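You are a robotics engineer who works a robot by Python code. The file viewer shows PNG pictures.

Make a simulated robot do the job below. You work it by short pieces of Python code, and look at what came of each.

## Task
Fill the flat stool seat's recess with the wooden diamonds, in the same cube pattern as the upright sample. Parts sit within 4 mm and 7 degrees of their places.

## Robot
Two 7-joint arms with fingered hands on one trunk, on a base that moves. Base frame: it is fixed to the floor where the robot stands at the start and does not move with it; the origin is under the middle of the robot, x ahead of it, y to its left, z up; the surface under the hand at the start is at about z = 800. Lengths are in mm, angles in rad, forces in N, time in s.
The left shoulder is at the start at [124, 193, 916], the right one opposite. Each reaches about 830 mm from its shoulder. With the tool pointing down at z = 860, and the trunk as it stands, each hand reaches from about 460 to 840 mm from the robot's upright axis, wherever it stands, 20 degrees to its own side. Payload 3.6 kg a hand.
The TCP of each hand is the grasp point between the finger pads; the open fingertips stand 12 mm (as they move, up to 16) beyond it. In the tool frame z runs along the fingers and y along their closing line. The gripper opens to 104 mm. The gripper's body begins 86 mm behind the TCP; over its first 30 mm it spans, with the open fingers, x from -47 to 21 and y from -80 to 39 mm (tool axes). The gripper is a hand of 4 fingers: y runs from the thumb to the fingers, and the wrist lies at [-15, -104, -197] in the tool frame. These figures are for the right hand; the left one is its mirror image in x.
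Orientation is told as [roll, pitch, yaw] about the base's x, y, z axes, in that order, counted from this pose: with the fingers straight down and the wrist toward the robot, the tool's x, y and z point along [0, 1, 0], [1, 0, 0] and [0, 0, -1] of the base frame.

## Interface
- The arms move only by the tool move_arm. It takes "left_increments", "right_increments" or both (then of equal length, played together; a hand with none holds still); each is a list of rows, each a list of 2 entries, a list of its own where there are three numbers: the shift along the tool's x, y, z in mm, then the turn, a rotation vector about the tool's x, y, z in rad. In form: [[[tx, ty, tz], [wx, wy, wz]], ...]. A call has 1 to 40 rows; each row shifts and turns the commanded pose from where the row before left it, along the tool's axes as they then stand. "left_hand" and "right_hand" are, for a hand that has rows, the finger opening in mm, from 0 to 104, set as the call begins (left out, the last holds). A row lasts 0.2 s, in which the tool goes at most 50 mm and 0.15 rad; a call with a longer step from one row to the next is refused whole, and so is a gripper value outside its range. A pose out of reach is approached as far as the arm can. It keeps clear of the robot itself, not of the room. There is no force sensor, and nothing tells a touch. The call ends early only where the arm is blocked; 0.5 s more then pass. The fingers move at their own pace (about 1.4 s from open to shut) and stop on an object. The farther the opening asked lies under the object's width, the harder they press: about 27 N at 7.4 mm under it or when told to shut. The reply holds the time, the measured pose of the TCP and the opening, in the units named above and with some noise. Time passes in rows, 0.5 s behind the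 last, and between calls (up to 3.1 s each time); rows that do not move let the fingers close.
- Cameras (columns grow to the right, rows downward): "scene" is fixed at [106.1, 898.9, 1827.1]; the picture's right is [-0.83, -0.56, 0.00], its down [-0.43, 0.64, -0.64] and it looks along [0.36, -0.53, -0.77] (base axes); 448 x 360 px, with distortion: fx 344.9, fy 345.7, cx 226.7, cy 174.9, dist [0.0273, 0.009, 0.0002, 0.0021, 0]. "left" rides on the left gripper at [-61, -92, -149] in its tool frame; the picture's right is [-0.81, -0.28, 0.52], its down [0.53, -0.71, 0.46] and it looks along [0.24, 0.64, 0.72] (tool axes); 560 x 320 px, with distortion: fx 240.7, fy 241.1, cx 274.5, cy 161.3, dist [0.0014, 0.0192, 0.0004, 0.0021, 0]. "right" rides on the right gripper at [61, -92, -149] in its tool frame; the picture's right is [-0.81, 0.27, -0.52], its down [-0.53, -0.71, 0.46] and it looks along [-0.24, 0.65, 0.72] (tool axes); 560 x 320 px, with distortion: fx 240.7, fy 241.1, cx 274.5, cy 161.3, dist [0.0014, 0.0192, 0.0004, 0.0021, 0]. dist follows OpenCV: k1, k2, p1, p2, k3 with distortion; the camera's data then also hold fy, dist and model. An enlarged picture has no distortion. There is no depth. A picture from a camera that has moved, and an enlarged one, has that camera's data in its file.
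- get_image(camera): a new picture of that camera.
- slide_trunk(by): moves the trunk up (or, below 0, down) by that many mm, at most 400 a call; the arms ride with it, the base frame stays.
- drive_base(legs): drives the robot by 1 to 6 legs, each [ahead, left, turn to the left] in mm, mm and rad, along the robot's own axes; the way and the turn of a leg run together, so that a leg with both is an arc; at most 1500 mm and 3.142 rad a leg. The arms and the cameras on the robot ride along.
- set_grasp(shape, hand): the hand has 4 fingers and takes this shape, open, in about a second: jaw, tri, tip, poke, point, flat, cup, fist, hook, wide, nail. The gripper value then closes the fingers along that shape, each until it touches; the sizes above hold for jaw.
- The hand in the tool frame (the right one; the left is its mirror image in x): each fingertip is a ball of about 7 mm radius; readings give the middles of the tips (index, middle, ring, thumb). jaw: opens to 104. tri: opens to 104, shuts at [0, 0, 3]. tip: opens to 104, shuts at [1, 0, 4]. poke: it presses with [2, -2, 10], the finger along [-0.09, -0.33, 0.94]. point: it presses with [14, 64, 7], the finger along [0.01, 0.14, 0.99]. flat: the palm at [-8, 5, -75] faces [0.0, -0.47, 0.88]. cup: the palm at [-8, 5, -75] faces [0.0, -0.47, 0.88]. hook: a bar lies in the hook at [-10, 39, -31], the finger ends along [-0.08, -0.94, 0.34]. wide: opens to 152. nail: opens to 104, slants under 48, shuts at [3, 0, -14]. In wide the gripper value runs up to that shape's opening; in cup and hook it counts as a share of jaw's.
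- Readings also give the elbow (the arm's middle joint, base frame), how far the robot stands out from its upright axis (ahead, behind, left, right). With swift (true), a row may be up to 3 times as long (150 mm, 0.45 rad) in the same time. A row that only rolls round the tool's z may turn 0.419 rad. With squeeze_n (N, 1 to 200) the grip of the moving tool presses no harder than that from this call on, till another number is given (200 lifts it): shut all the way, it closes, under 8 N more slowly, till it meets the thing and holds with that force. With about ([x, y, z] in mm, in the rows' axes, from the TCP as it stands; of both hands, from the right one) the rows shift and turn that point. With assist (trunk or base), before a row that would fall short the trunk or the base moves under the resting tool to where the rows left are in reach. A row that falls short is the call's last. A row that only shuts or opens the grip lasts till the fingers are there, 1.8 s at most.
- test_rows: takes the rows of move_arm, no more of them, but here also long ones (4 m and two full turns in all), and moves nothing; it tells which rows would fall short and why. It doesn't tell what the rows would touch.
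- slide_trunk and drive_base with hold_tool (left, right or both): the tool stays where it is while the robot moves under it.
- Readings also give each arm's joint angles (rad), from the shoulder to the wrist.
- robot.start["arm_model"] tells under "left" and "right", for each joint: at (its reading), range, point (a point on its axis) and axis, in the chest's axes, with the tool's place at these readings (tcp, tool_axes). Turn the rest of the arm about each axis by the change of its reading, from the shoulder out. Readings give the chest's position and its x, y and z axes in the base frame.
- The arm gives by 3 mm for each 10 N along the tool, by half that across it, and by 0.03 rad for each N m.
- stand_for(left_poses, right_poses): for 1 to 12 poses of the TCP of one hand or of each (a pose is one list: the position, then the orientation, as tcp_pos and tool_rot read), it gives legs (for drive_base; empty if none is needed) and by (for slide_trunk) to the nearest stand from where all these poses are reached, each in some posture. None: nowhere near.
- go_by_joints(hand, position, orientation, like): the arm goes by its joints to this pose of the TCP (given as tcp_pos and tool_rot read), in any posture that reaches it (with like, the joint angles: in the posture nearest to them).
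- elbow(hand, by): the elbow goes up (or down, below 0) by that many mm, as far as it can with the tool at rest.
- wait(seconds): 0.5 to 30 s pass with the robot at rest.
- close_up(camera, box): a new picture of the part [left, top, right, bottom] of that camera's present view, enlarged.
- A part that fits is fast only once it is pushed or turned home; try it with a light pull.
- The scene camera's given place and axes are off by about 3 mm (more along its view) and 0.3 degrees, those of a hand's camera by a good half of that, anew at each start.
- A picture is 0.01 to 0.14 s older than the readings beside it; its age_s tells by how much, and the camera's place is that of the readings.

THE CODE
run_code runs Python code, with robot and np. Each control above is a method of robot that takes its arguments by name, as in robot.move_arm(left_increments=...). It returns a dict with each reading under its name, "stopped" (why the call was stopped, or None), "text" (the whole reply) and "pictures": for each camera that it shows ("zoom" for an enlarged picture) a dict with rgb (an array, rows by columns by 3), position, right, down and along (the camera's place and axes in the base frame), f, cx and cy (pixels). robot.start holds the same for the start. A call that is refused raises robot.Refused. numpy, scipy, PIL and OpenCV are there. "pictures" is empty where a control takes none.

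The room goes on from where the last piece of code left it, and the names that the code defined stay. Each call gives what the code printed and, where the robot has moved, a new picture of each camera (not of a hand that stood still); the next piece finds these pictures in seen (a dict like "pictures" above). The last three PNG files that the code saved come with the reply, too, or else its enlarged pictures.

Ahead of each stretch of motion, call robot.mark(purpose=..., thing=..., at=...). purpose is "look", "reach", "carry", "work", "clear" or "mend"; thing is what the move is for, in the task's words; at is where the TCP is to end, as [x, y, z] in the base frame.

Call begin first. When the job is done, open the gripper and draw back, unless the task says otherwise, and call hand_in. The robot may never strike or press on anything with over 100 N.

Request:
begin()

```text
The code runs in /workdir/runs/start0.
time_s: 0.0
left_tcp_pos: [416.3, 228.6, 1004.3]
left_tool_rot: [0.001, 0.0, 0.001]
left_width: 103.6
left_shape: jaw
left_fingertips: [[-6.8, 58.4, 2.5], [10.7, 59.5, 4.5], [28.2, 59.8, -0.1], [0.1, -58.6, 2.5]]
left_joint angles: [2.775, 1.073, -0.948, 2.117, 1.747, -2.011, 1.056]
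left_elbow: [266.9, 456.2, 1005.6]
right_tcp_pos: [556.1, -117.7, 1039.5]
right_tool_rot: [-0.002, -0.001, 0.001]
right_width: 103.6
right_shape: jaw
right_fingertips: [[6.4, 57.7, 2.8], [-11.2, 59.6, 4.5], [-28.4, 58.7, 0.5], [-0.3, -58.6, 1.5]]
right_joint angles: [2.697, 0.531, -0.993, 1.588, -1.81, 2.007, -2.203]
right_elbow: [378.1, -332.0, 1035.6]
trunk travel left (down, up): [-150.0, 386.0]
robot x, y, heading: [0.9, -1.0, -0.003]
stands out: [632.0, 299.0, 530.0, 407.0]
chest position: [109.7, 0.3, 930.0]
chest axes: [[0.7391, 0.0, -0.6736], [0.0, 1.0, 0.0], [0.6736, 0.0, 0.7391]]
at 0 s; pictures: scene, right, left
```

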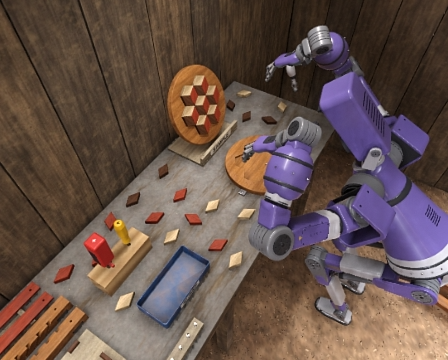

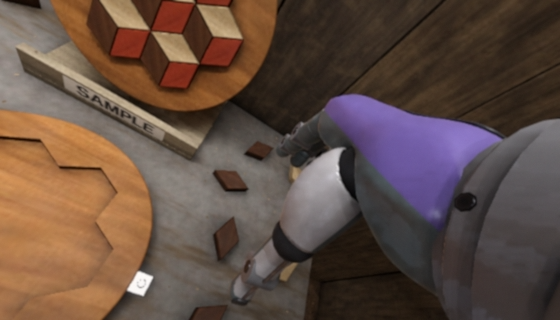

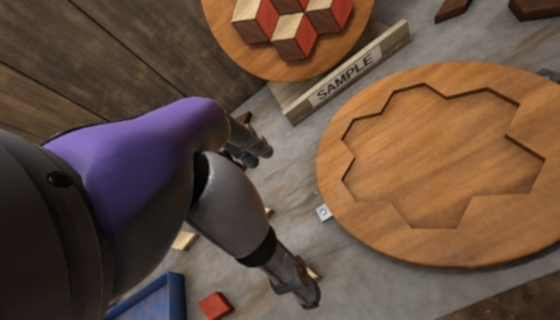

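```python
print(robot.start.keys())
for k,v in robot.start['pictures'].items():
    print(k,{a:(b if a!='rgb' else b.shape) for a,b in v.items()})
print(robot.start['arm_model'])
from PIL import Image
def save(p,name,s=1):
    im=Image.fromarray(p['rgb'] if isinstance(p,dict) else p)
    if s!=1: im=im.resize((int(im.width*s),int(im.height*s)),Image.LANCZOS)
    im.save(name)
r=robot.close_up(camera='scene',box=[150,55,250,175]); z1=r['pictures']['zoom']; print({a:(b if a!='rgb' else b.shape) for a,b in z1.items()})
save(z1,'a.png')
r=robot.close_up(camera='scene',box=[200,70,320,210]); z2=r['pictures']['zoom'];save(z2,'b.png')
r=robot.close_up(camera='scene',box=[40,140,280,330]); z3=r['pictures']['zoom'];save(z3,'c.png')
```

```text
dict_keys(['stopped', 'text', 'time_s', 'left_tcp_pos', 'left_tool_rot', 'left_width', 'left_shape', 'left_fingertips', 'left_joint angles', 'left_elbow', 'right_tcp_pos', 'right_tool_rot', 'right_width', 'right_shape', 'right_fingertips', 'right_joint angles', 'right_elbow', 'trunk travel left (down, up)', 'robot x, y, heading', 'stands out', 'chest position', 'chest axes', 'pictures', 'arm_model'])
scene {'position': array([ 106.1,  898.9, 1827.1]), 'right': array([-0.8261, -0.5635,  0.    ]), 'down': array([-0.435 ,  0.6377, -0.6356]), 'along': array([ 0.3582, -0.5251, -0.772 ]), 'f': 344.9, 'cx': 226.7, 'cy': 174.9, 'fy': 345.7, 'dist': array([0.0273, 0.009 , 0.0002, 0.0021, 0.    ]), 'model': 'radial', 'age_s': 0.11, 'rgb': (360, 448, 3)}
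right {'position': array([ 465.1,  -57.3, 1189.8]), 'right': array([ 0.2742, -0.8101,  0.5181]), 'down': array([-0.7124, -0.533 , -0.4564]), 'along': array([ 0.646 , -0.244 , -0.7233]), 'f': 240.7, 'cx': 274.5, 'cy': 161.3, 'fy': 241.1, 'dist': array([0.0014, 0.0192, 0.0004, 0.0021, 0.    ]), 'model': 'radial', 'age_s': 0.118, 'rgb': (320, 560, 3)}
left {'position': array([ 325.5,  168.1, 1153.3]), 'right': array([-0.2753, -0.8103, -0.5173]), 'down': array([-0.7133,  0.5329, -0.4551]), 'along': array([ 0.6445,  0.2437, -0.7247]), 'f': 240.7, 'cx': 274.5, 'cy': 161.3, 'fy': 241.1, 'dist': array([0.0014, 0.0192, 0.0004, 0.0021, 0.    ]), 'model': 'radial', 'age_s': 0.123, 'rgb': (320, 560, 3)}
{'left': {'at': [2.77542, 1.0739, -0.94841, 2.11639, 1.74673, -2.0101, 1.05505], 'range': [[-1.15192, 2.96706], [-0.40143, 2.56563], [-2.56563, 2.56563], [0.03491, 2.51327], [-2.86234, 2.86234], [-2.00713, 2.00713], [-3.00197, 3.00197]], 'point': [[20.0, 124.6, 0.0], [20.0, 192.6, 0.0], [36.0, 274.9, 41.7], [64.8, 455.6, 164.4], [33.8, 399.1, 236.4], [-31.8, 244.9, 337.8], [22.2, 244.9, 327.6]], 'axis': [[0.0, -1.0, 0.0], [-0.9337, 0.0, 0.358], [-0.1707, -0.8791, -0.4451], [0.9421, -0.2779, 0.1876], [0.3352, 0.7873, -0.5175], [-0.161, -0.4933, -0.8548], [-0.9827, 0.0, 0.1851]], 'slides': [False, False, False, False, False, False, False], 'tcp': [178.2, 229.9, 262.3], 'tool_axes': [[0.0, 1.0, -0.0002], [0.7392, 0.0002, 0.6735], [0.6735, -0.0001, -0.7392]]}, 'right': {'at': [2.69601, 0.53058, -0.99292, 1.58842, -1.80973, 2.0073, -2.20295], 'range': [[-1.15192, 2.96706], [-0.40143, 2.56563], [-2.56563, 2.56563], [0.03491, 2.51327], [-2.86234, 2.86234], [-2.00713, 2.00713], [-3.00197, 3.00197]], 'point': [[20.0, -124.6, 0.0], [20.0, -192.6, 0.0], [54.8, -240.0, 72.9], [126.9, -329.4, 260.9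], [108.4, -276.4, 339.5], [46.4, -133.2, 457.8], [100.4, -133.2, 447.7]], 'axis': [[0.0, -1.0, 0.0], [0.9024, 0.0, -0.431], [0.3717, -0.506, 0.7783], [-0.8749, -0.4712, 0.1115], [-0.3168, 0.7312, 0.6041], [-0.1487, 0.5907, -0.7931], [0.9829, -0.0001, -0.1844]], 'slides': [False, False, False, False, False, False, False], 'tcp': [256.5, -118.2, 382.5], 'tool_axes': [[0.0, 1.0, -0.0003], [0.7388, 0.0001, 0.674], [0.674, -0.0002, -0.7388]]}}
{'position': array([ 106.1,  898.9, 1827.1]), 'right': array([-0.8261, -0.5635,  0.    ]), 'down': array([-0.435 ,  0.6377, -0.6356]), 'along': array([ 0.3582, -0.5251, -0.772 ]), 'f': 1035.6, 'cx': 304.1, 'cy': 358.1, 'age_s': 0.11, 'rgb': (358, 448, 3)}
at 0 s; pictures: a.png, b.png, c.png
```

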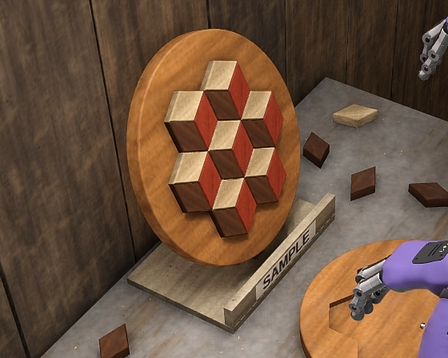

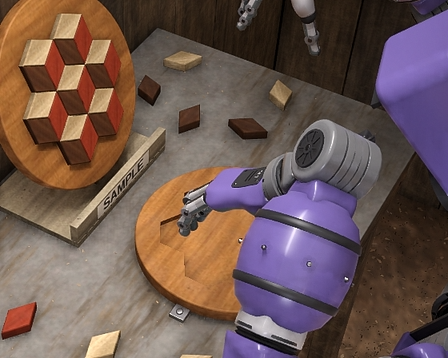

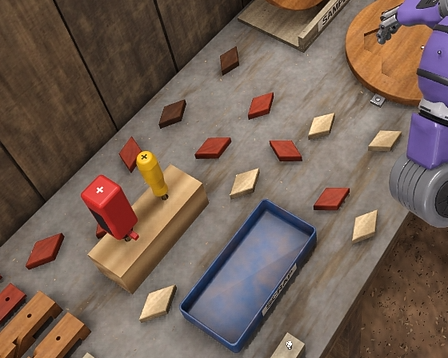

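```python
r=robot.close_up(camera='scene',box=[170,65,235,145]); z1=r['pictures']['zoom']; save(z1,'a.png',2)
r=robot.close_up(camera='left',box=[290,30,560,290]); z2=r['pictures']['zoom'];save(z2,'b.png',2)
r=robot.get_image(camera='scene'); sc=r['pictures']['scene'];save(sc,'c.png',3)
print(z2['rgb'].shape)
```

```text
(318, 560, 3)
at 0 s; pictures: a.png, b.png, c.png
```

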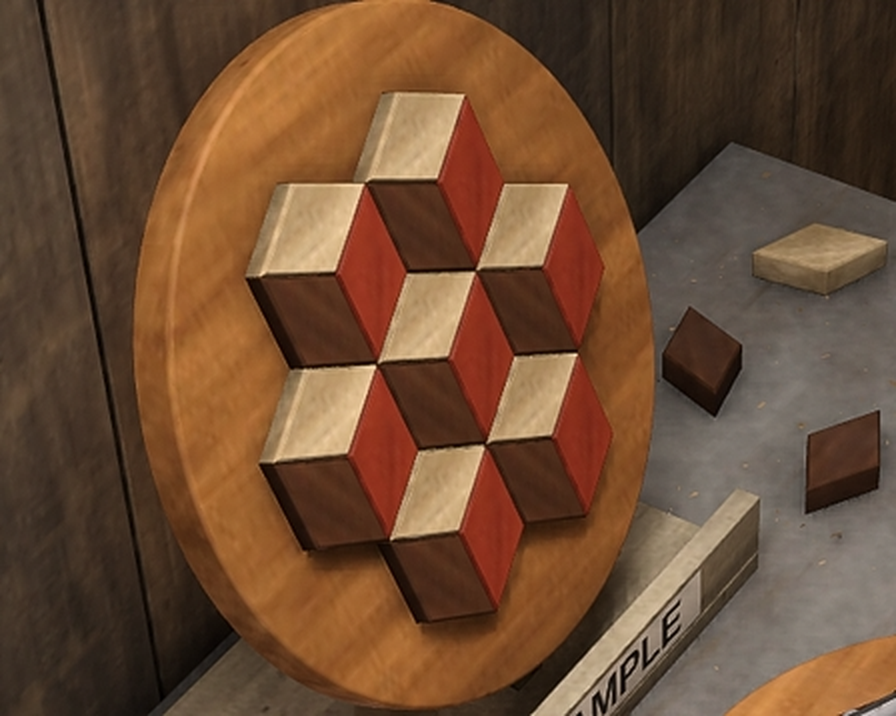

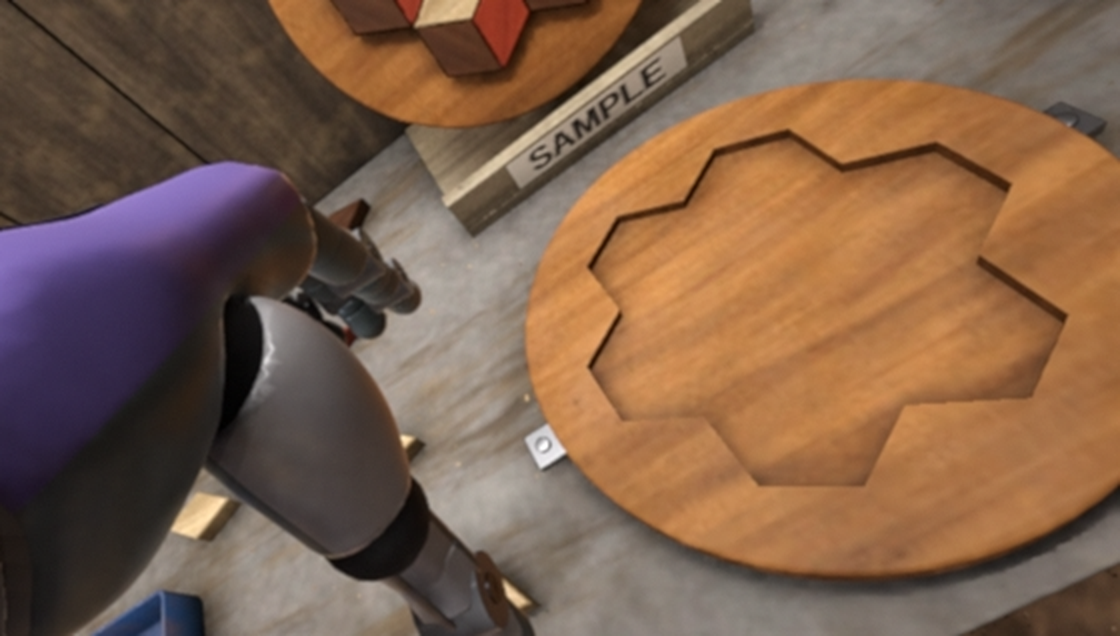

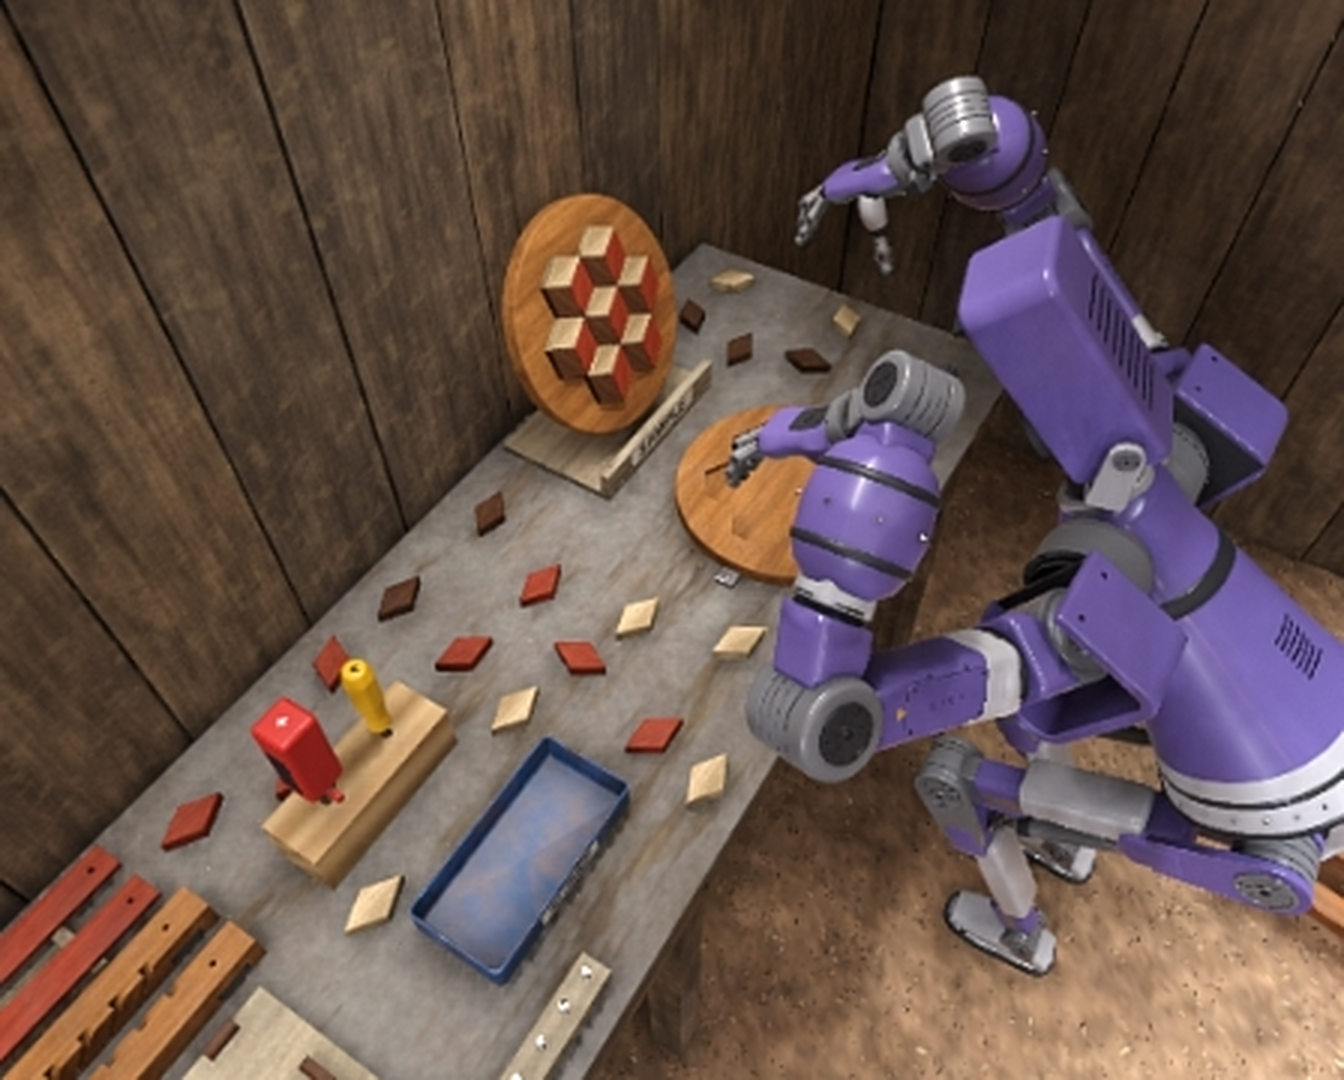

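```python
import cv2
def proj(p,P):
    P=np.asarray(P,float); d=P-p['position']
    x=d@p['right']; y=d@p['down']; z=d@p['along']
    a=x/z;b=y/z
    if 'dist' in p:
        k1,k2,p1,p2,k3=p['dist']; r2=a*a+b*b; g=1+k1*r2+k2*r2*r2+k3*r2**3
        a,b=a*g+2*p1*a*b+p2*(r2+2*a*a), b*g+p1*(r2+2*b*b)+2*p2*a*b
    u=p['f']*a+p['cx']; v=p.get('fy',p['f'])*b+p['cy']
    u=np.where(z>1,u,-1e4); v=np.where(z>1,v,-1e4)
    return np.stack([u,v],-1)
def ray(p,uv):
    uv=np.asarray(uv,float)
    a=(uv[...,0]-p['cx'])/p['f']; b=(uv[...,1]-p['cy'])/p.get('fy',p['f'])
    if 'dist' in p:
        k1,k2,p1,p2,k3=p['dist']; a0,b0=a.copy(),b.copy()
        for i in range(20):
            r2=a*a+b*b; g=1+k1*r2+k2*r2*r2+k3*r2**3
            a,b=(a0-2*p1*a*b-p2*(r2+2*a*a))/g,(b0-p1*(r2+2*b*b)-2*p2*a*b)/g
    d=a[...,None]*p['right']+b[...,None]*p['down']+p['along']
    return d/np.linalg.norm(d,axis=-1,keepdims=True)
def onz(p,uv,z):
    d=ray(p,uv); t=(z-p['position'][2])/d[...,2]
    return p['position']+t[...,None]*d
def ortho(p,x0,x1,y0,y1,z,s=1,grid=50,lab=True):
    # picture: up = +x, left = +y
    xs=x1-(np.arange(int((x1-x0)*s))+.5)/s; ys=y1-(np.arange(int((y1-y0)*s))+.5)/s
    X,Y=np.meshgrid(xs,ys,indexing='ij')
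    uv=proj(p,np.stack([X,Y,np.full_like(X,z)],-1)).astype(np.float32)
    im=cv2.remap(np.ascontiguousarray(p['rgb']),uv[...,0],uv[...,1],cv2.INTER_CUBIC)
    if grid:
        for x in np.arange(np.ceil(x0/grid)*grid,x1,grid):
            for y in np.arange(np.ceil(y0/grid)*grid,y1,grid):
                cv2.drawMarker(im,(int((y1-y)*s),int((x1-x)*s)),(0,255,255),cv2.MARKER_CROSS,5,1)
            cv2.putText(im,str(int(x)),(2,int((x1-x)*s)+4),0,0.4,(0,255,255),1)
        for y in np.arange(np.ceil(y0/grid)*grid,y1,grid):
            cv2.putText(im,str(int(y)),(int((y1-y)*s)-12,12),0,0.4,(0,255,255),1)
    return im
S0=robot.start['pictures']
save(ortho(S0['scene'],200,900,-550,950,800,1),'a.png')
save(ortho(S0['left'],200,900,-550,450,800,1),'b.png')
save(ortho(S0['right'],200,900,-550,450,800,1),'c.png')
```

```text
at 0 s; pictures: a.png, b.png, c.png
```

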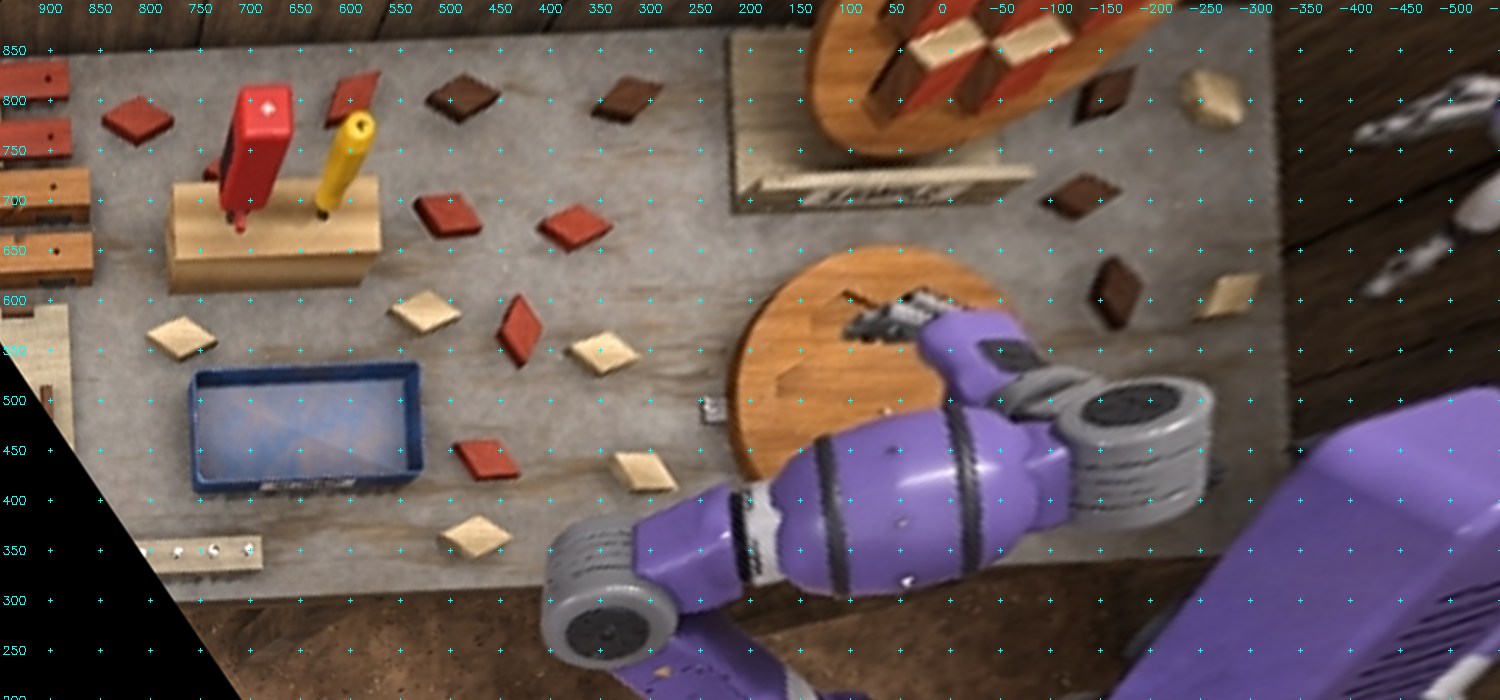

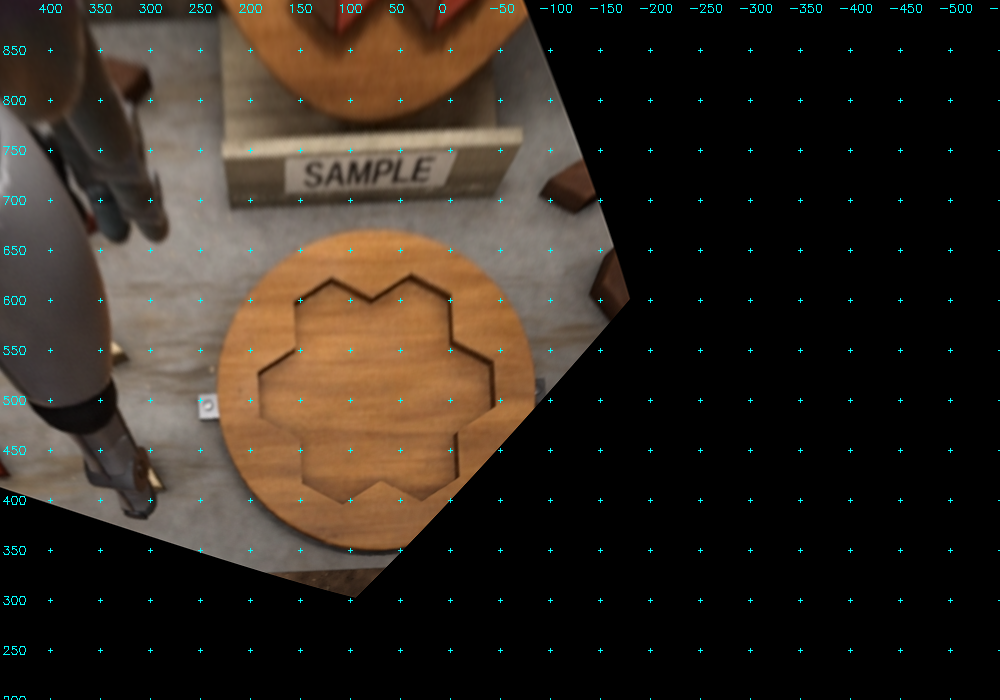

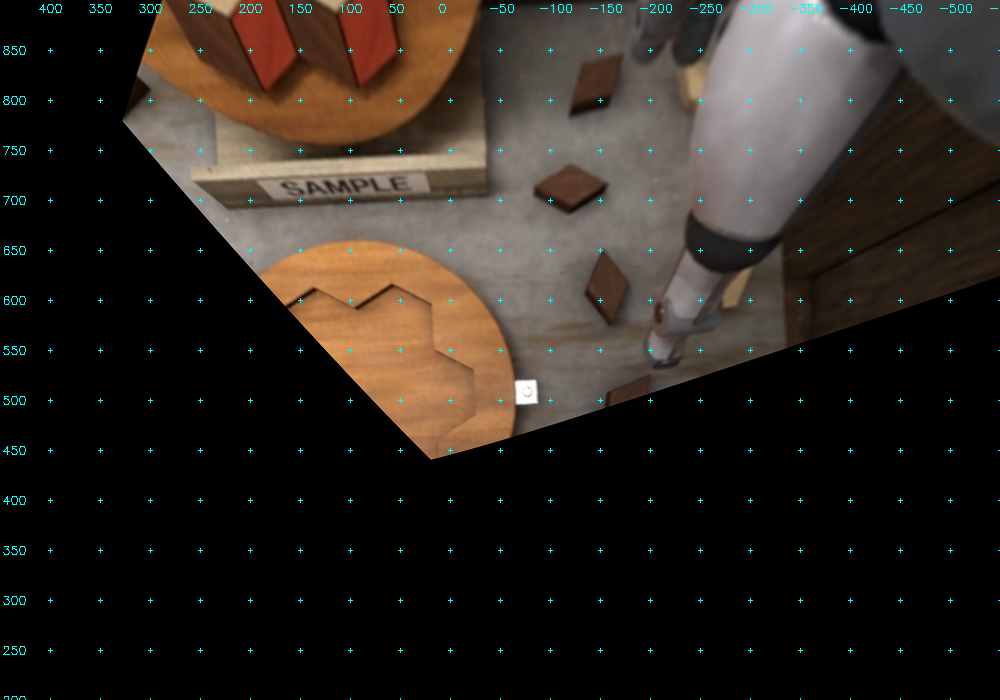

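```python
def zoom(cam,box):
    return robot.close_up(camera=cam,box=[float(b) for b in box])['pictures']['zoom']
def zoom_at(cam,P,half,ref=None):
    p=ref if ref is not None else robot.get_image(camera=cam)['pictures'][cam]
    u,v=proj(p,P); H,W=p['rgb'].shape[:2]
    hw=half; hh=half*H/W
    u=min(max(u,hw),W-hw); v=min(max(v,hh),H-hh)
    return zoom(cam,[u-hw,v-hh,u+hw,v+hh])
zl=zoom('left',[330,75,555,240]); save(zl,'a.png',2.5)
zr=zoom('right',[0,100,170,320]); save(zr,'b.png',2.5)
zr2=zoom('right',[195,135,295,270]); save(zr2,'c.png',2.5)
for z in (zl,zr,zr2): print(z['f'],z['cx'],z['cy'],z['rgb'].shape,z['position'])
```

```text
465.4 12.2 166.4 (318, 560, 3) [ 325.5  168.1 1153.3]
350.5 412.3 89.1 (318, 560, 3) [ 465.1  -57.3 1189.8]
568.6 349.7 62.0 (318, 560, 3) [ 465.1  -57.3 1189.8]
at 0 s; pictures: a.png, b.png, c.png
```

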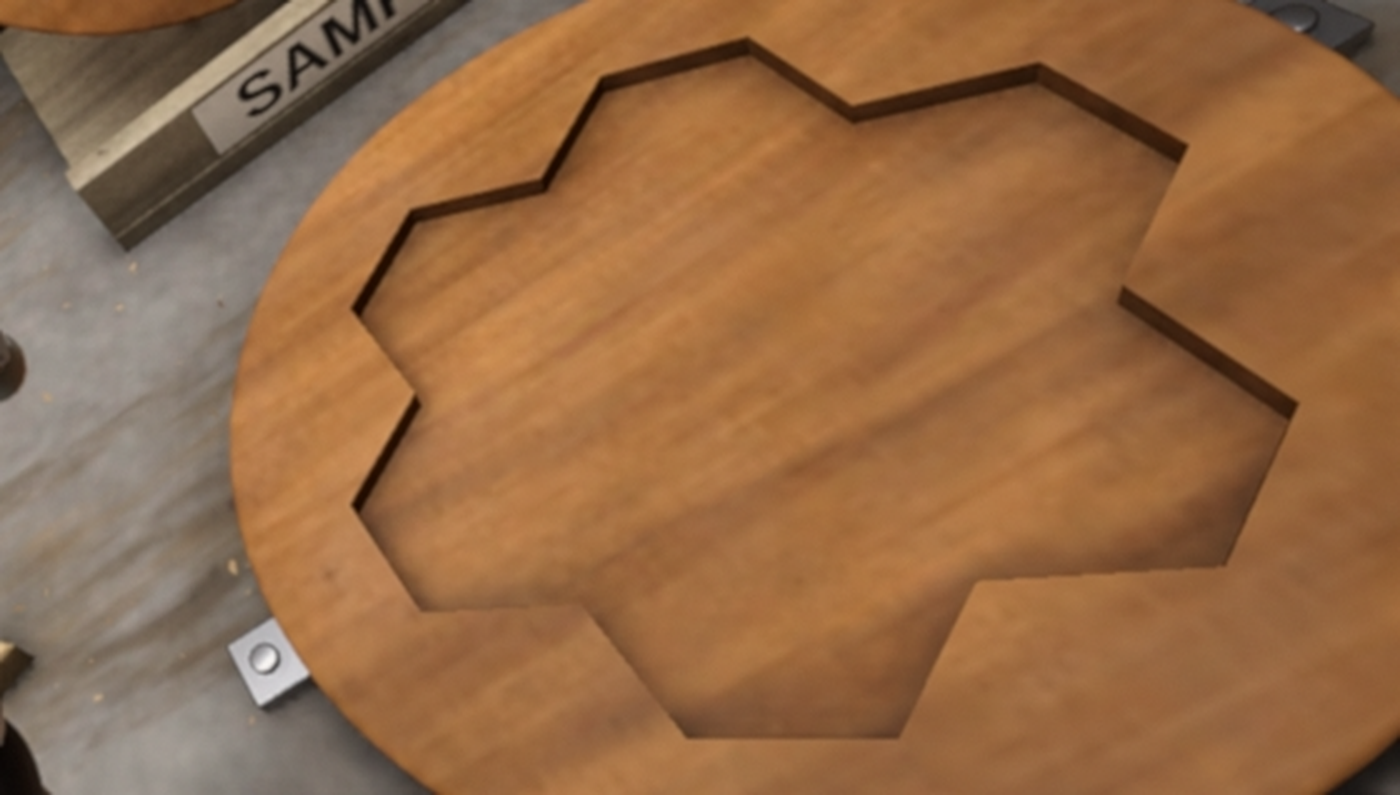

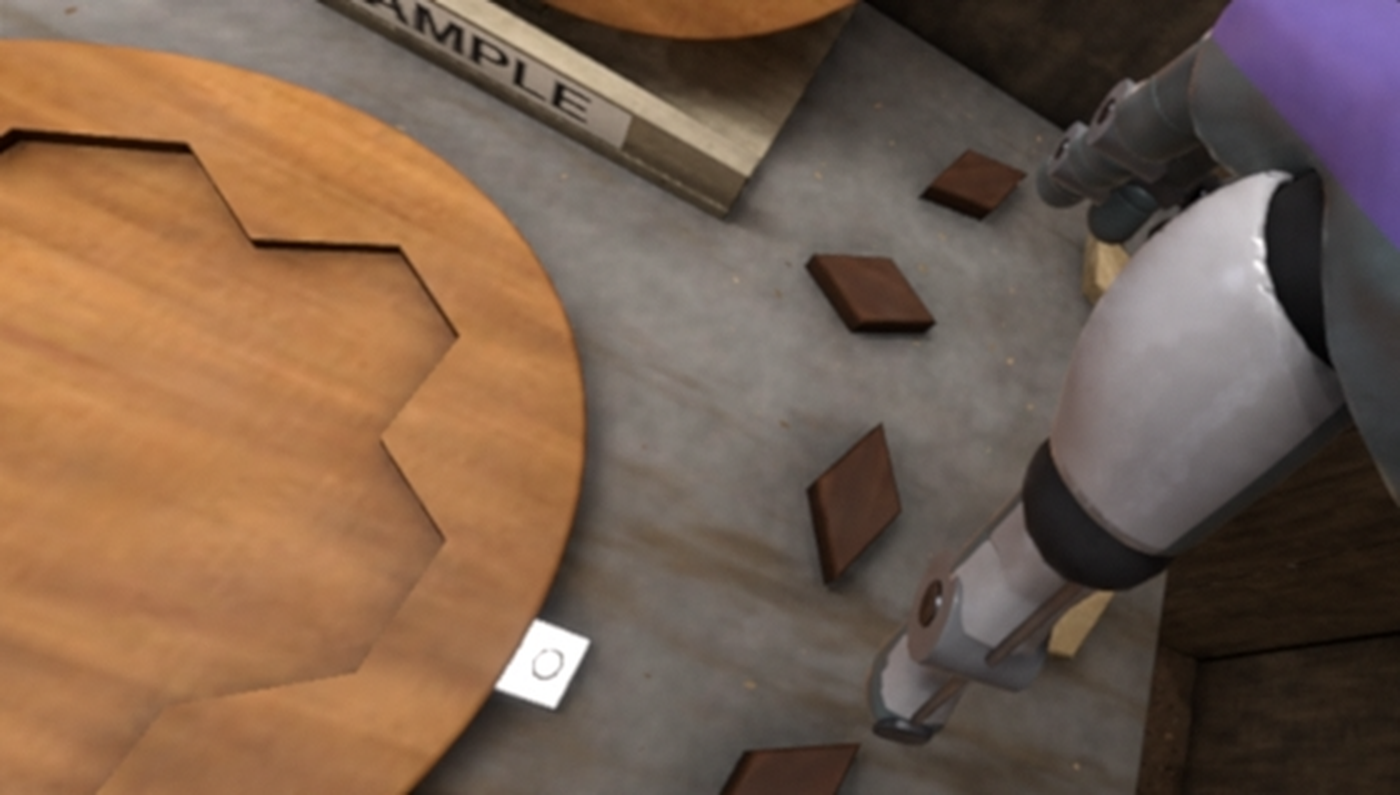

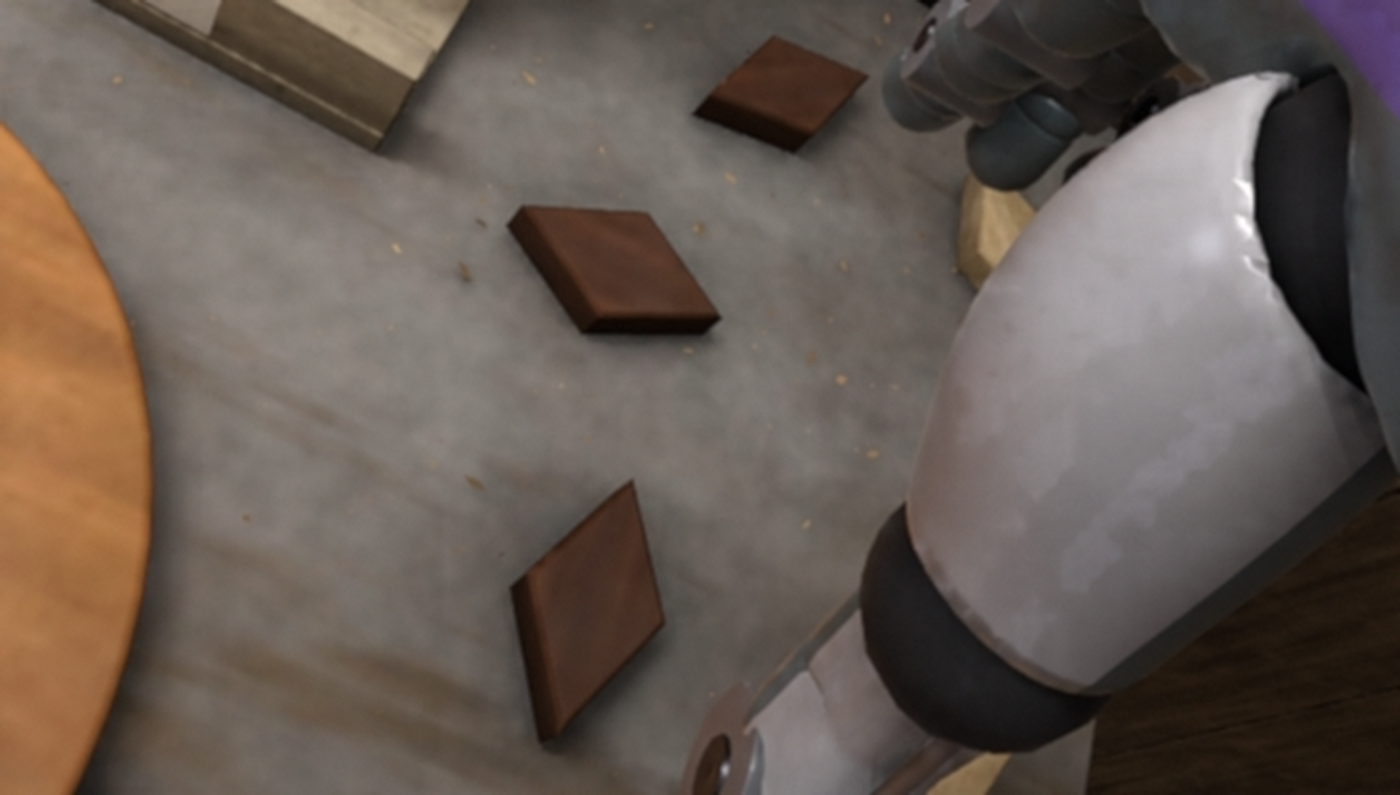

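```python
def tri(obs):
    A=np.zeros((3,3));b=np.zeros(3)
    for p,uv in obs:
        d=ray(p,np.array(uv,float)); M=np.eye(3)-np.outer(d,d); A+=M; b+=M@p['position']
    X=np.linalg.solve(A,b)
    res=[np.linalg.norm(np.cross(X-p['position'],ray(p,np.array(uv,float)))) for p,uv in obs]
    return X,res
def us(pt,s): return (np.array(pt,float)+.5)/s-.5
Lv=dict(A=(352,308),B=(411,211),C=(541,180),D=(600,77),E=(749,37),F=(851,106),G=(1039,63),H=(1188,146),I=(1123,286),J=(1299,403),K=(1226,566),L=(977,580),M=(899,738),N=(688,738),O=(584,604),P=(422,611),Q=(352,505),R=(413,394))
Rv=dict(A=(12,129),B=(188,143),C=(253,238),D=(399,247),E=(459,335),F=(381,439),G=(445,540),H=(357,673),I=(175,705))
for k in Rv:
    X,res=tri([(zl,us(Lv[k],2.5)),(zr,us(Rv[k],2.5))]); print(k,X.round(1),np.round(res,2))
zs=zoom('scene',[222,132,297,192]); save(zs,'a.png',2.5)
zs2=zoom('scene',[222,78,297,138]); save(zs2,'b.png',2.5)
zs3=zoom('scene',[165,182,240,242]); save(zs3,'c.png',2.5)
```

```text
A [579. 157. 826.] [1.31 1.31]
B [602.1 122.3 825. ] [1.51 1.51]
C [583.4  84.7 824.7] [1.68 1.68]
D [604.9  49.1 826. ] [0.98 0.98]
E [585.3  12.  827.1] [1.87 1.87]
F [543.8   9.5 825.6] [1.22 1.22]
G [524.  -27.1 826.4] [1.73 1.73]
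H [482.4 -29.7 825.3] [1.67 1.67]
I [460.1   4.8 823.1] [1.96 1.96]
at 0 s; pictures: a.png, b.png, c.png
```

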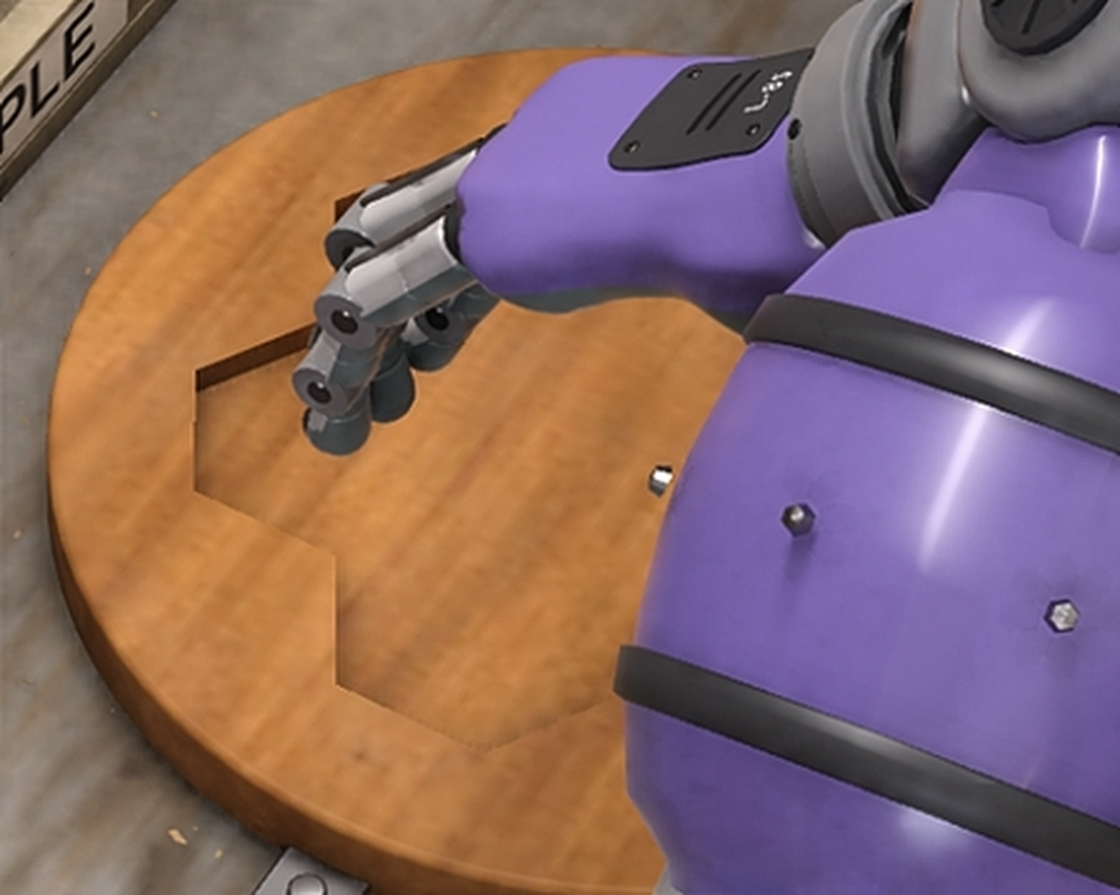

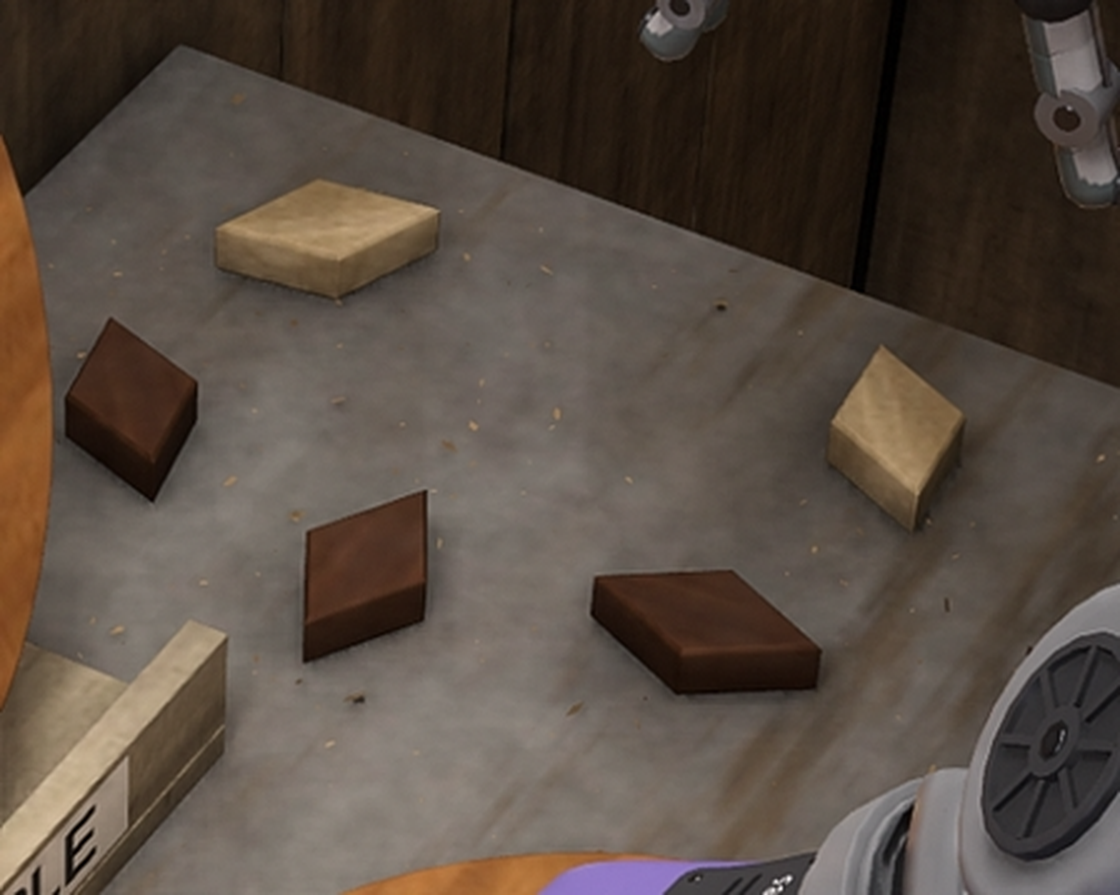

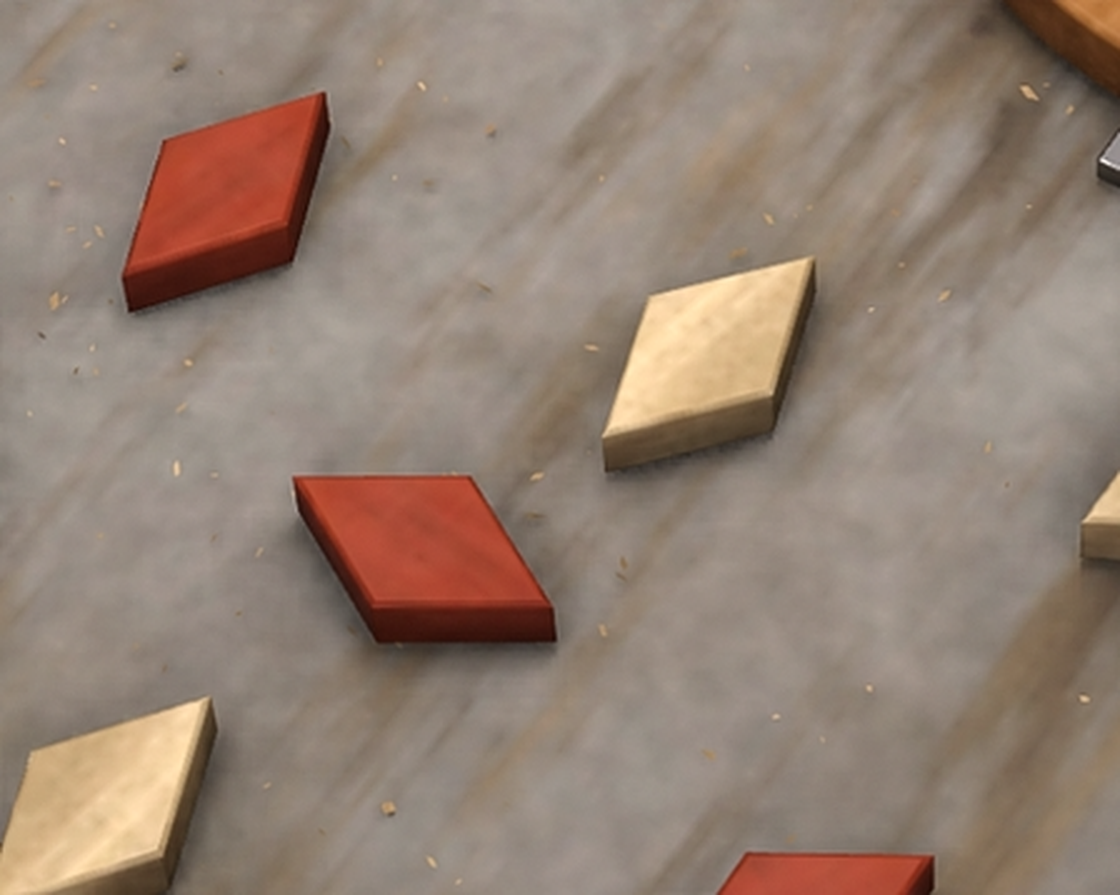

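```python
from scipy.optimize import least_squares
def rh(c,ang,s):
    # vertices: acute, obtuse, acute, obtuse (counter-clockwise); ang = direction of long diagonal
    u=np.array([np.cos(ang),np.sin(ang)]); v=np.array([-u[1],u[0]]); c=np.array(c[:2],float)
    return np.array([c+u*s*np.sqrt(3)/2,c+v*s/2,c-u*s*np.sqrt(3)/2,c-v*s/2])
def z3(P,z): 
    P=np.atleast_2d(P); return np.c_[P[:,:2],np.full(len(P),z)]
def fitd(p,top,bot,s=2.5):
    top=us(top,s)
    T=onz(p,top,814)
    print('sides',[round(np.linalg.norm(T[i]-T[(i+1)%4]),1) for i in range(4)],'diag',np.linalg.norm(T[0]-T[2]).round(1),np.linalg.norm(T[1]-T[3]).round(1),'c',T.mean(0).round(1))
    for i,uv in bot.items():
        d=ray(p,us(uv,s)); t=(T[i]-p['position'])[:2]@d[:2]/(d[:2]@d[:2]); print('  thick',814-(p['position']+t*d)[2])
fitd(zs3,[(812,257),(650,296),(603,436),(773,396)],{2:(606,472),3:(773,432)})
fitd(zs3,[(294,477),(472,476),(555,606),(373,606)],{2:(557,642),3:(377,642)})
fitd(zs2,[(594,576),(733,570),(820,649),(680,652)],{2:(817,688),3:(677,693)})
fitd(zr2,[(632,480),(663,621),(557,735),(528,578)],{2:(541,742),3:(512,588)})
P={k:onz(zl,us(v,2.5),825) for k,v in Lv.items()}
ks=list(P); print([round(np.linalg.norm(P[ks[i]]-P[ks[(i+1)%18]]),1) for i in range(18)])
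for k in ks: print(k,P[k].round(1))
C=np.mean([P[k] for k in ks],0); print(C,[round(np.linalg.norm(P[k]-C),1) for k in ks])
for k,uv in dict(F=(854,123),G=(1037,82),I=(1119,303),J=(1289,420),E=(748,55)).items():
    d=ray(zl,us(uv,2.5)); t=(P[k]-zl['position'])[:2]@d[:2]/(d[:2]@d[:2]); print(k,'depth',825-(zl['position']+t*d)[2])
# table height: crumbs seen by both scene and right
for a,b in [((475,426),(841,380)),((557,414),(872,454)),((229,481),(729,177))]:
    print(onz(zs2,us(a,2.5),800).round(1),onz(zr2,us(b,2.5),800).round(1))
for a,b in [((594,576),(632,480)),((733,570),(663,621)),((820,649),(557,735)),((427,491),(720,317)),((307,531),(651,212)),((112,318),(867,75))]:
    print(tri([(zs2,us(a,2.5)),(zr2,us(b,2.5))]))
```

```text
sides [np.float64(40.3), np.float64(41.2), np.float64(41.3), np.float64(41.1)] diag 70.6 41.5 c [539.9 352.5 814. ]
  thick 15.37263938951628
  thick 15.274030388648498
sides [np.float64(41.5), np.float64(41.0), np.float64(41.7), np.float64(40.7)] diag 71.6 40.9 c [562.8 434.1 814. ]
  thick 15.642920100977335
  thick 15.612837005677875
sides [np.float64(41.3), np.float64(41.3), np.float64(40.9), np.float64(40.4)] diag 71.4 40.4 c [ 600.9 -156.7  814. ]
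  thick 15.034345976897612
  thick 15.877959750139325
sides [np.float64(40.3), np.float64(42.0), np.float64(40.6), np.float64(41.8)] diag 71.9 40.3 c [ 608.7 -155.2  814. ]
  thick 11.790156896526923
  thick 12.388578585473851
[np.float64(41.1), np.float64(42.2), np.float64(42.7), np.float64(42.8), np.float64(42.0), np.float64(42.4), np.float64(42.2), np.float64(42.5), np.float64(41.8), np.float64(42.0), np.float64(42.3), np.float64(42.3), np.float64(42.4), np.float64(41.6), np.float64(43.0), np.float64(41.5), np.float64(41.4), np.float64(42.2)]
A [578.4 156.4 825. ]
B [600.4 121.7 825. ]
C [581.3  84.1 825. ]
D [604.6  48.4 825. ]
E [584.9  10.4 825. ]
F [543.    8.8 825. ]
G [523.2 -28.7 825. ]
H [481.  -30.6 825. ]
I [457.6   4.8 825. ]
J [415.8   2.9 825. ]
K [393.   38.2 825. ]
L [412.6  75.7 825. ]
M [389.8 111.4 825. ]
N [409.5 149.  825. ]
O [451.  150.6 825. ]
P [471.4 188.5 825. ]
Q [512.8 190.2 825. ]
R [536.1 156.  825. ]
[497.02374823  79.87296678 825.        ] [np.float64(111.7), np.float64(111.5), np.float64(84.4), np.float64(112.1), np.float64(112.1), np.float64(84.7), np.float64(111.7), np.float64(111.7), np.float64(84.8), np.float64(111.9), np.float64(112.0), np.float64(84.6), np.float64(111.7), np.float64(111.5), np.float64(84.4), np.float64(111.6), np.float64(111.5), np.float64(85.6)]
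F depth 7.931037406710402
G depth 7.828367119076347
I depth 7.806366294615714
J depth 8.252386663840298
E depth 8.051986817267107
[ 709.2 -205.4  800. ] [ 719.5 -206.3  800. ]
[ 691.3 -224.6  800. ] [ 700.8 -225.6  800. ]
[ 757.6 -141.   800. ] [ 767.2 -141.3  800. ]
(array([ 638.47267267, -149.41790063,  817.49647016]), [np.float64(3.7033823322089328), np.float64(3.7033823322091037)])
(array([ 606.25856268, -173.92446175,  817.86270016]), [np.float64(4.197293526232568), np.float64(4.197293526232686)])
(array([ 568.90837838, -160.20177908,  814.99410025]), [np.float64(3.7474711845636985), np.float64(3.747471184563877)])
(array([ 698.10366921, -152.48317998,  820.32505642]), [np.float64(4.071675403403833), np.float64(4.071675403403774)])
(array([ 718.70478375, -118.38544319,  819.26632028]), [np.float64(4.194167025735514), np.float64(4.194167025735398)])
(array([ 818.86747417, -165.20414076,  823.05117582]), [np.float64(3.6362660361349204), np.float64(3.636266036134766)])
at 0 s; pictures: none, as the robot has not moved
```

```python
za=zoom('scene',[75,205,160,300]); save(za,'a.png',2.5)
zb=zoom('scene',[0,240,150,360]); save(zb,'b.png',2.5)
zc=zoom('scene',[250,70,400,190]); save(zc,'c.png',2.5)
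```

```text
at 0 s; pictures: a.png, b.png, c.png
```

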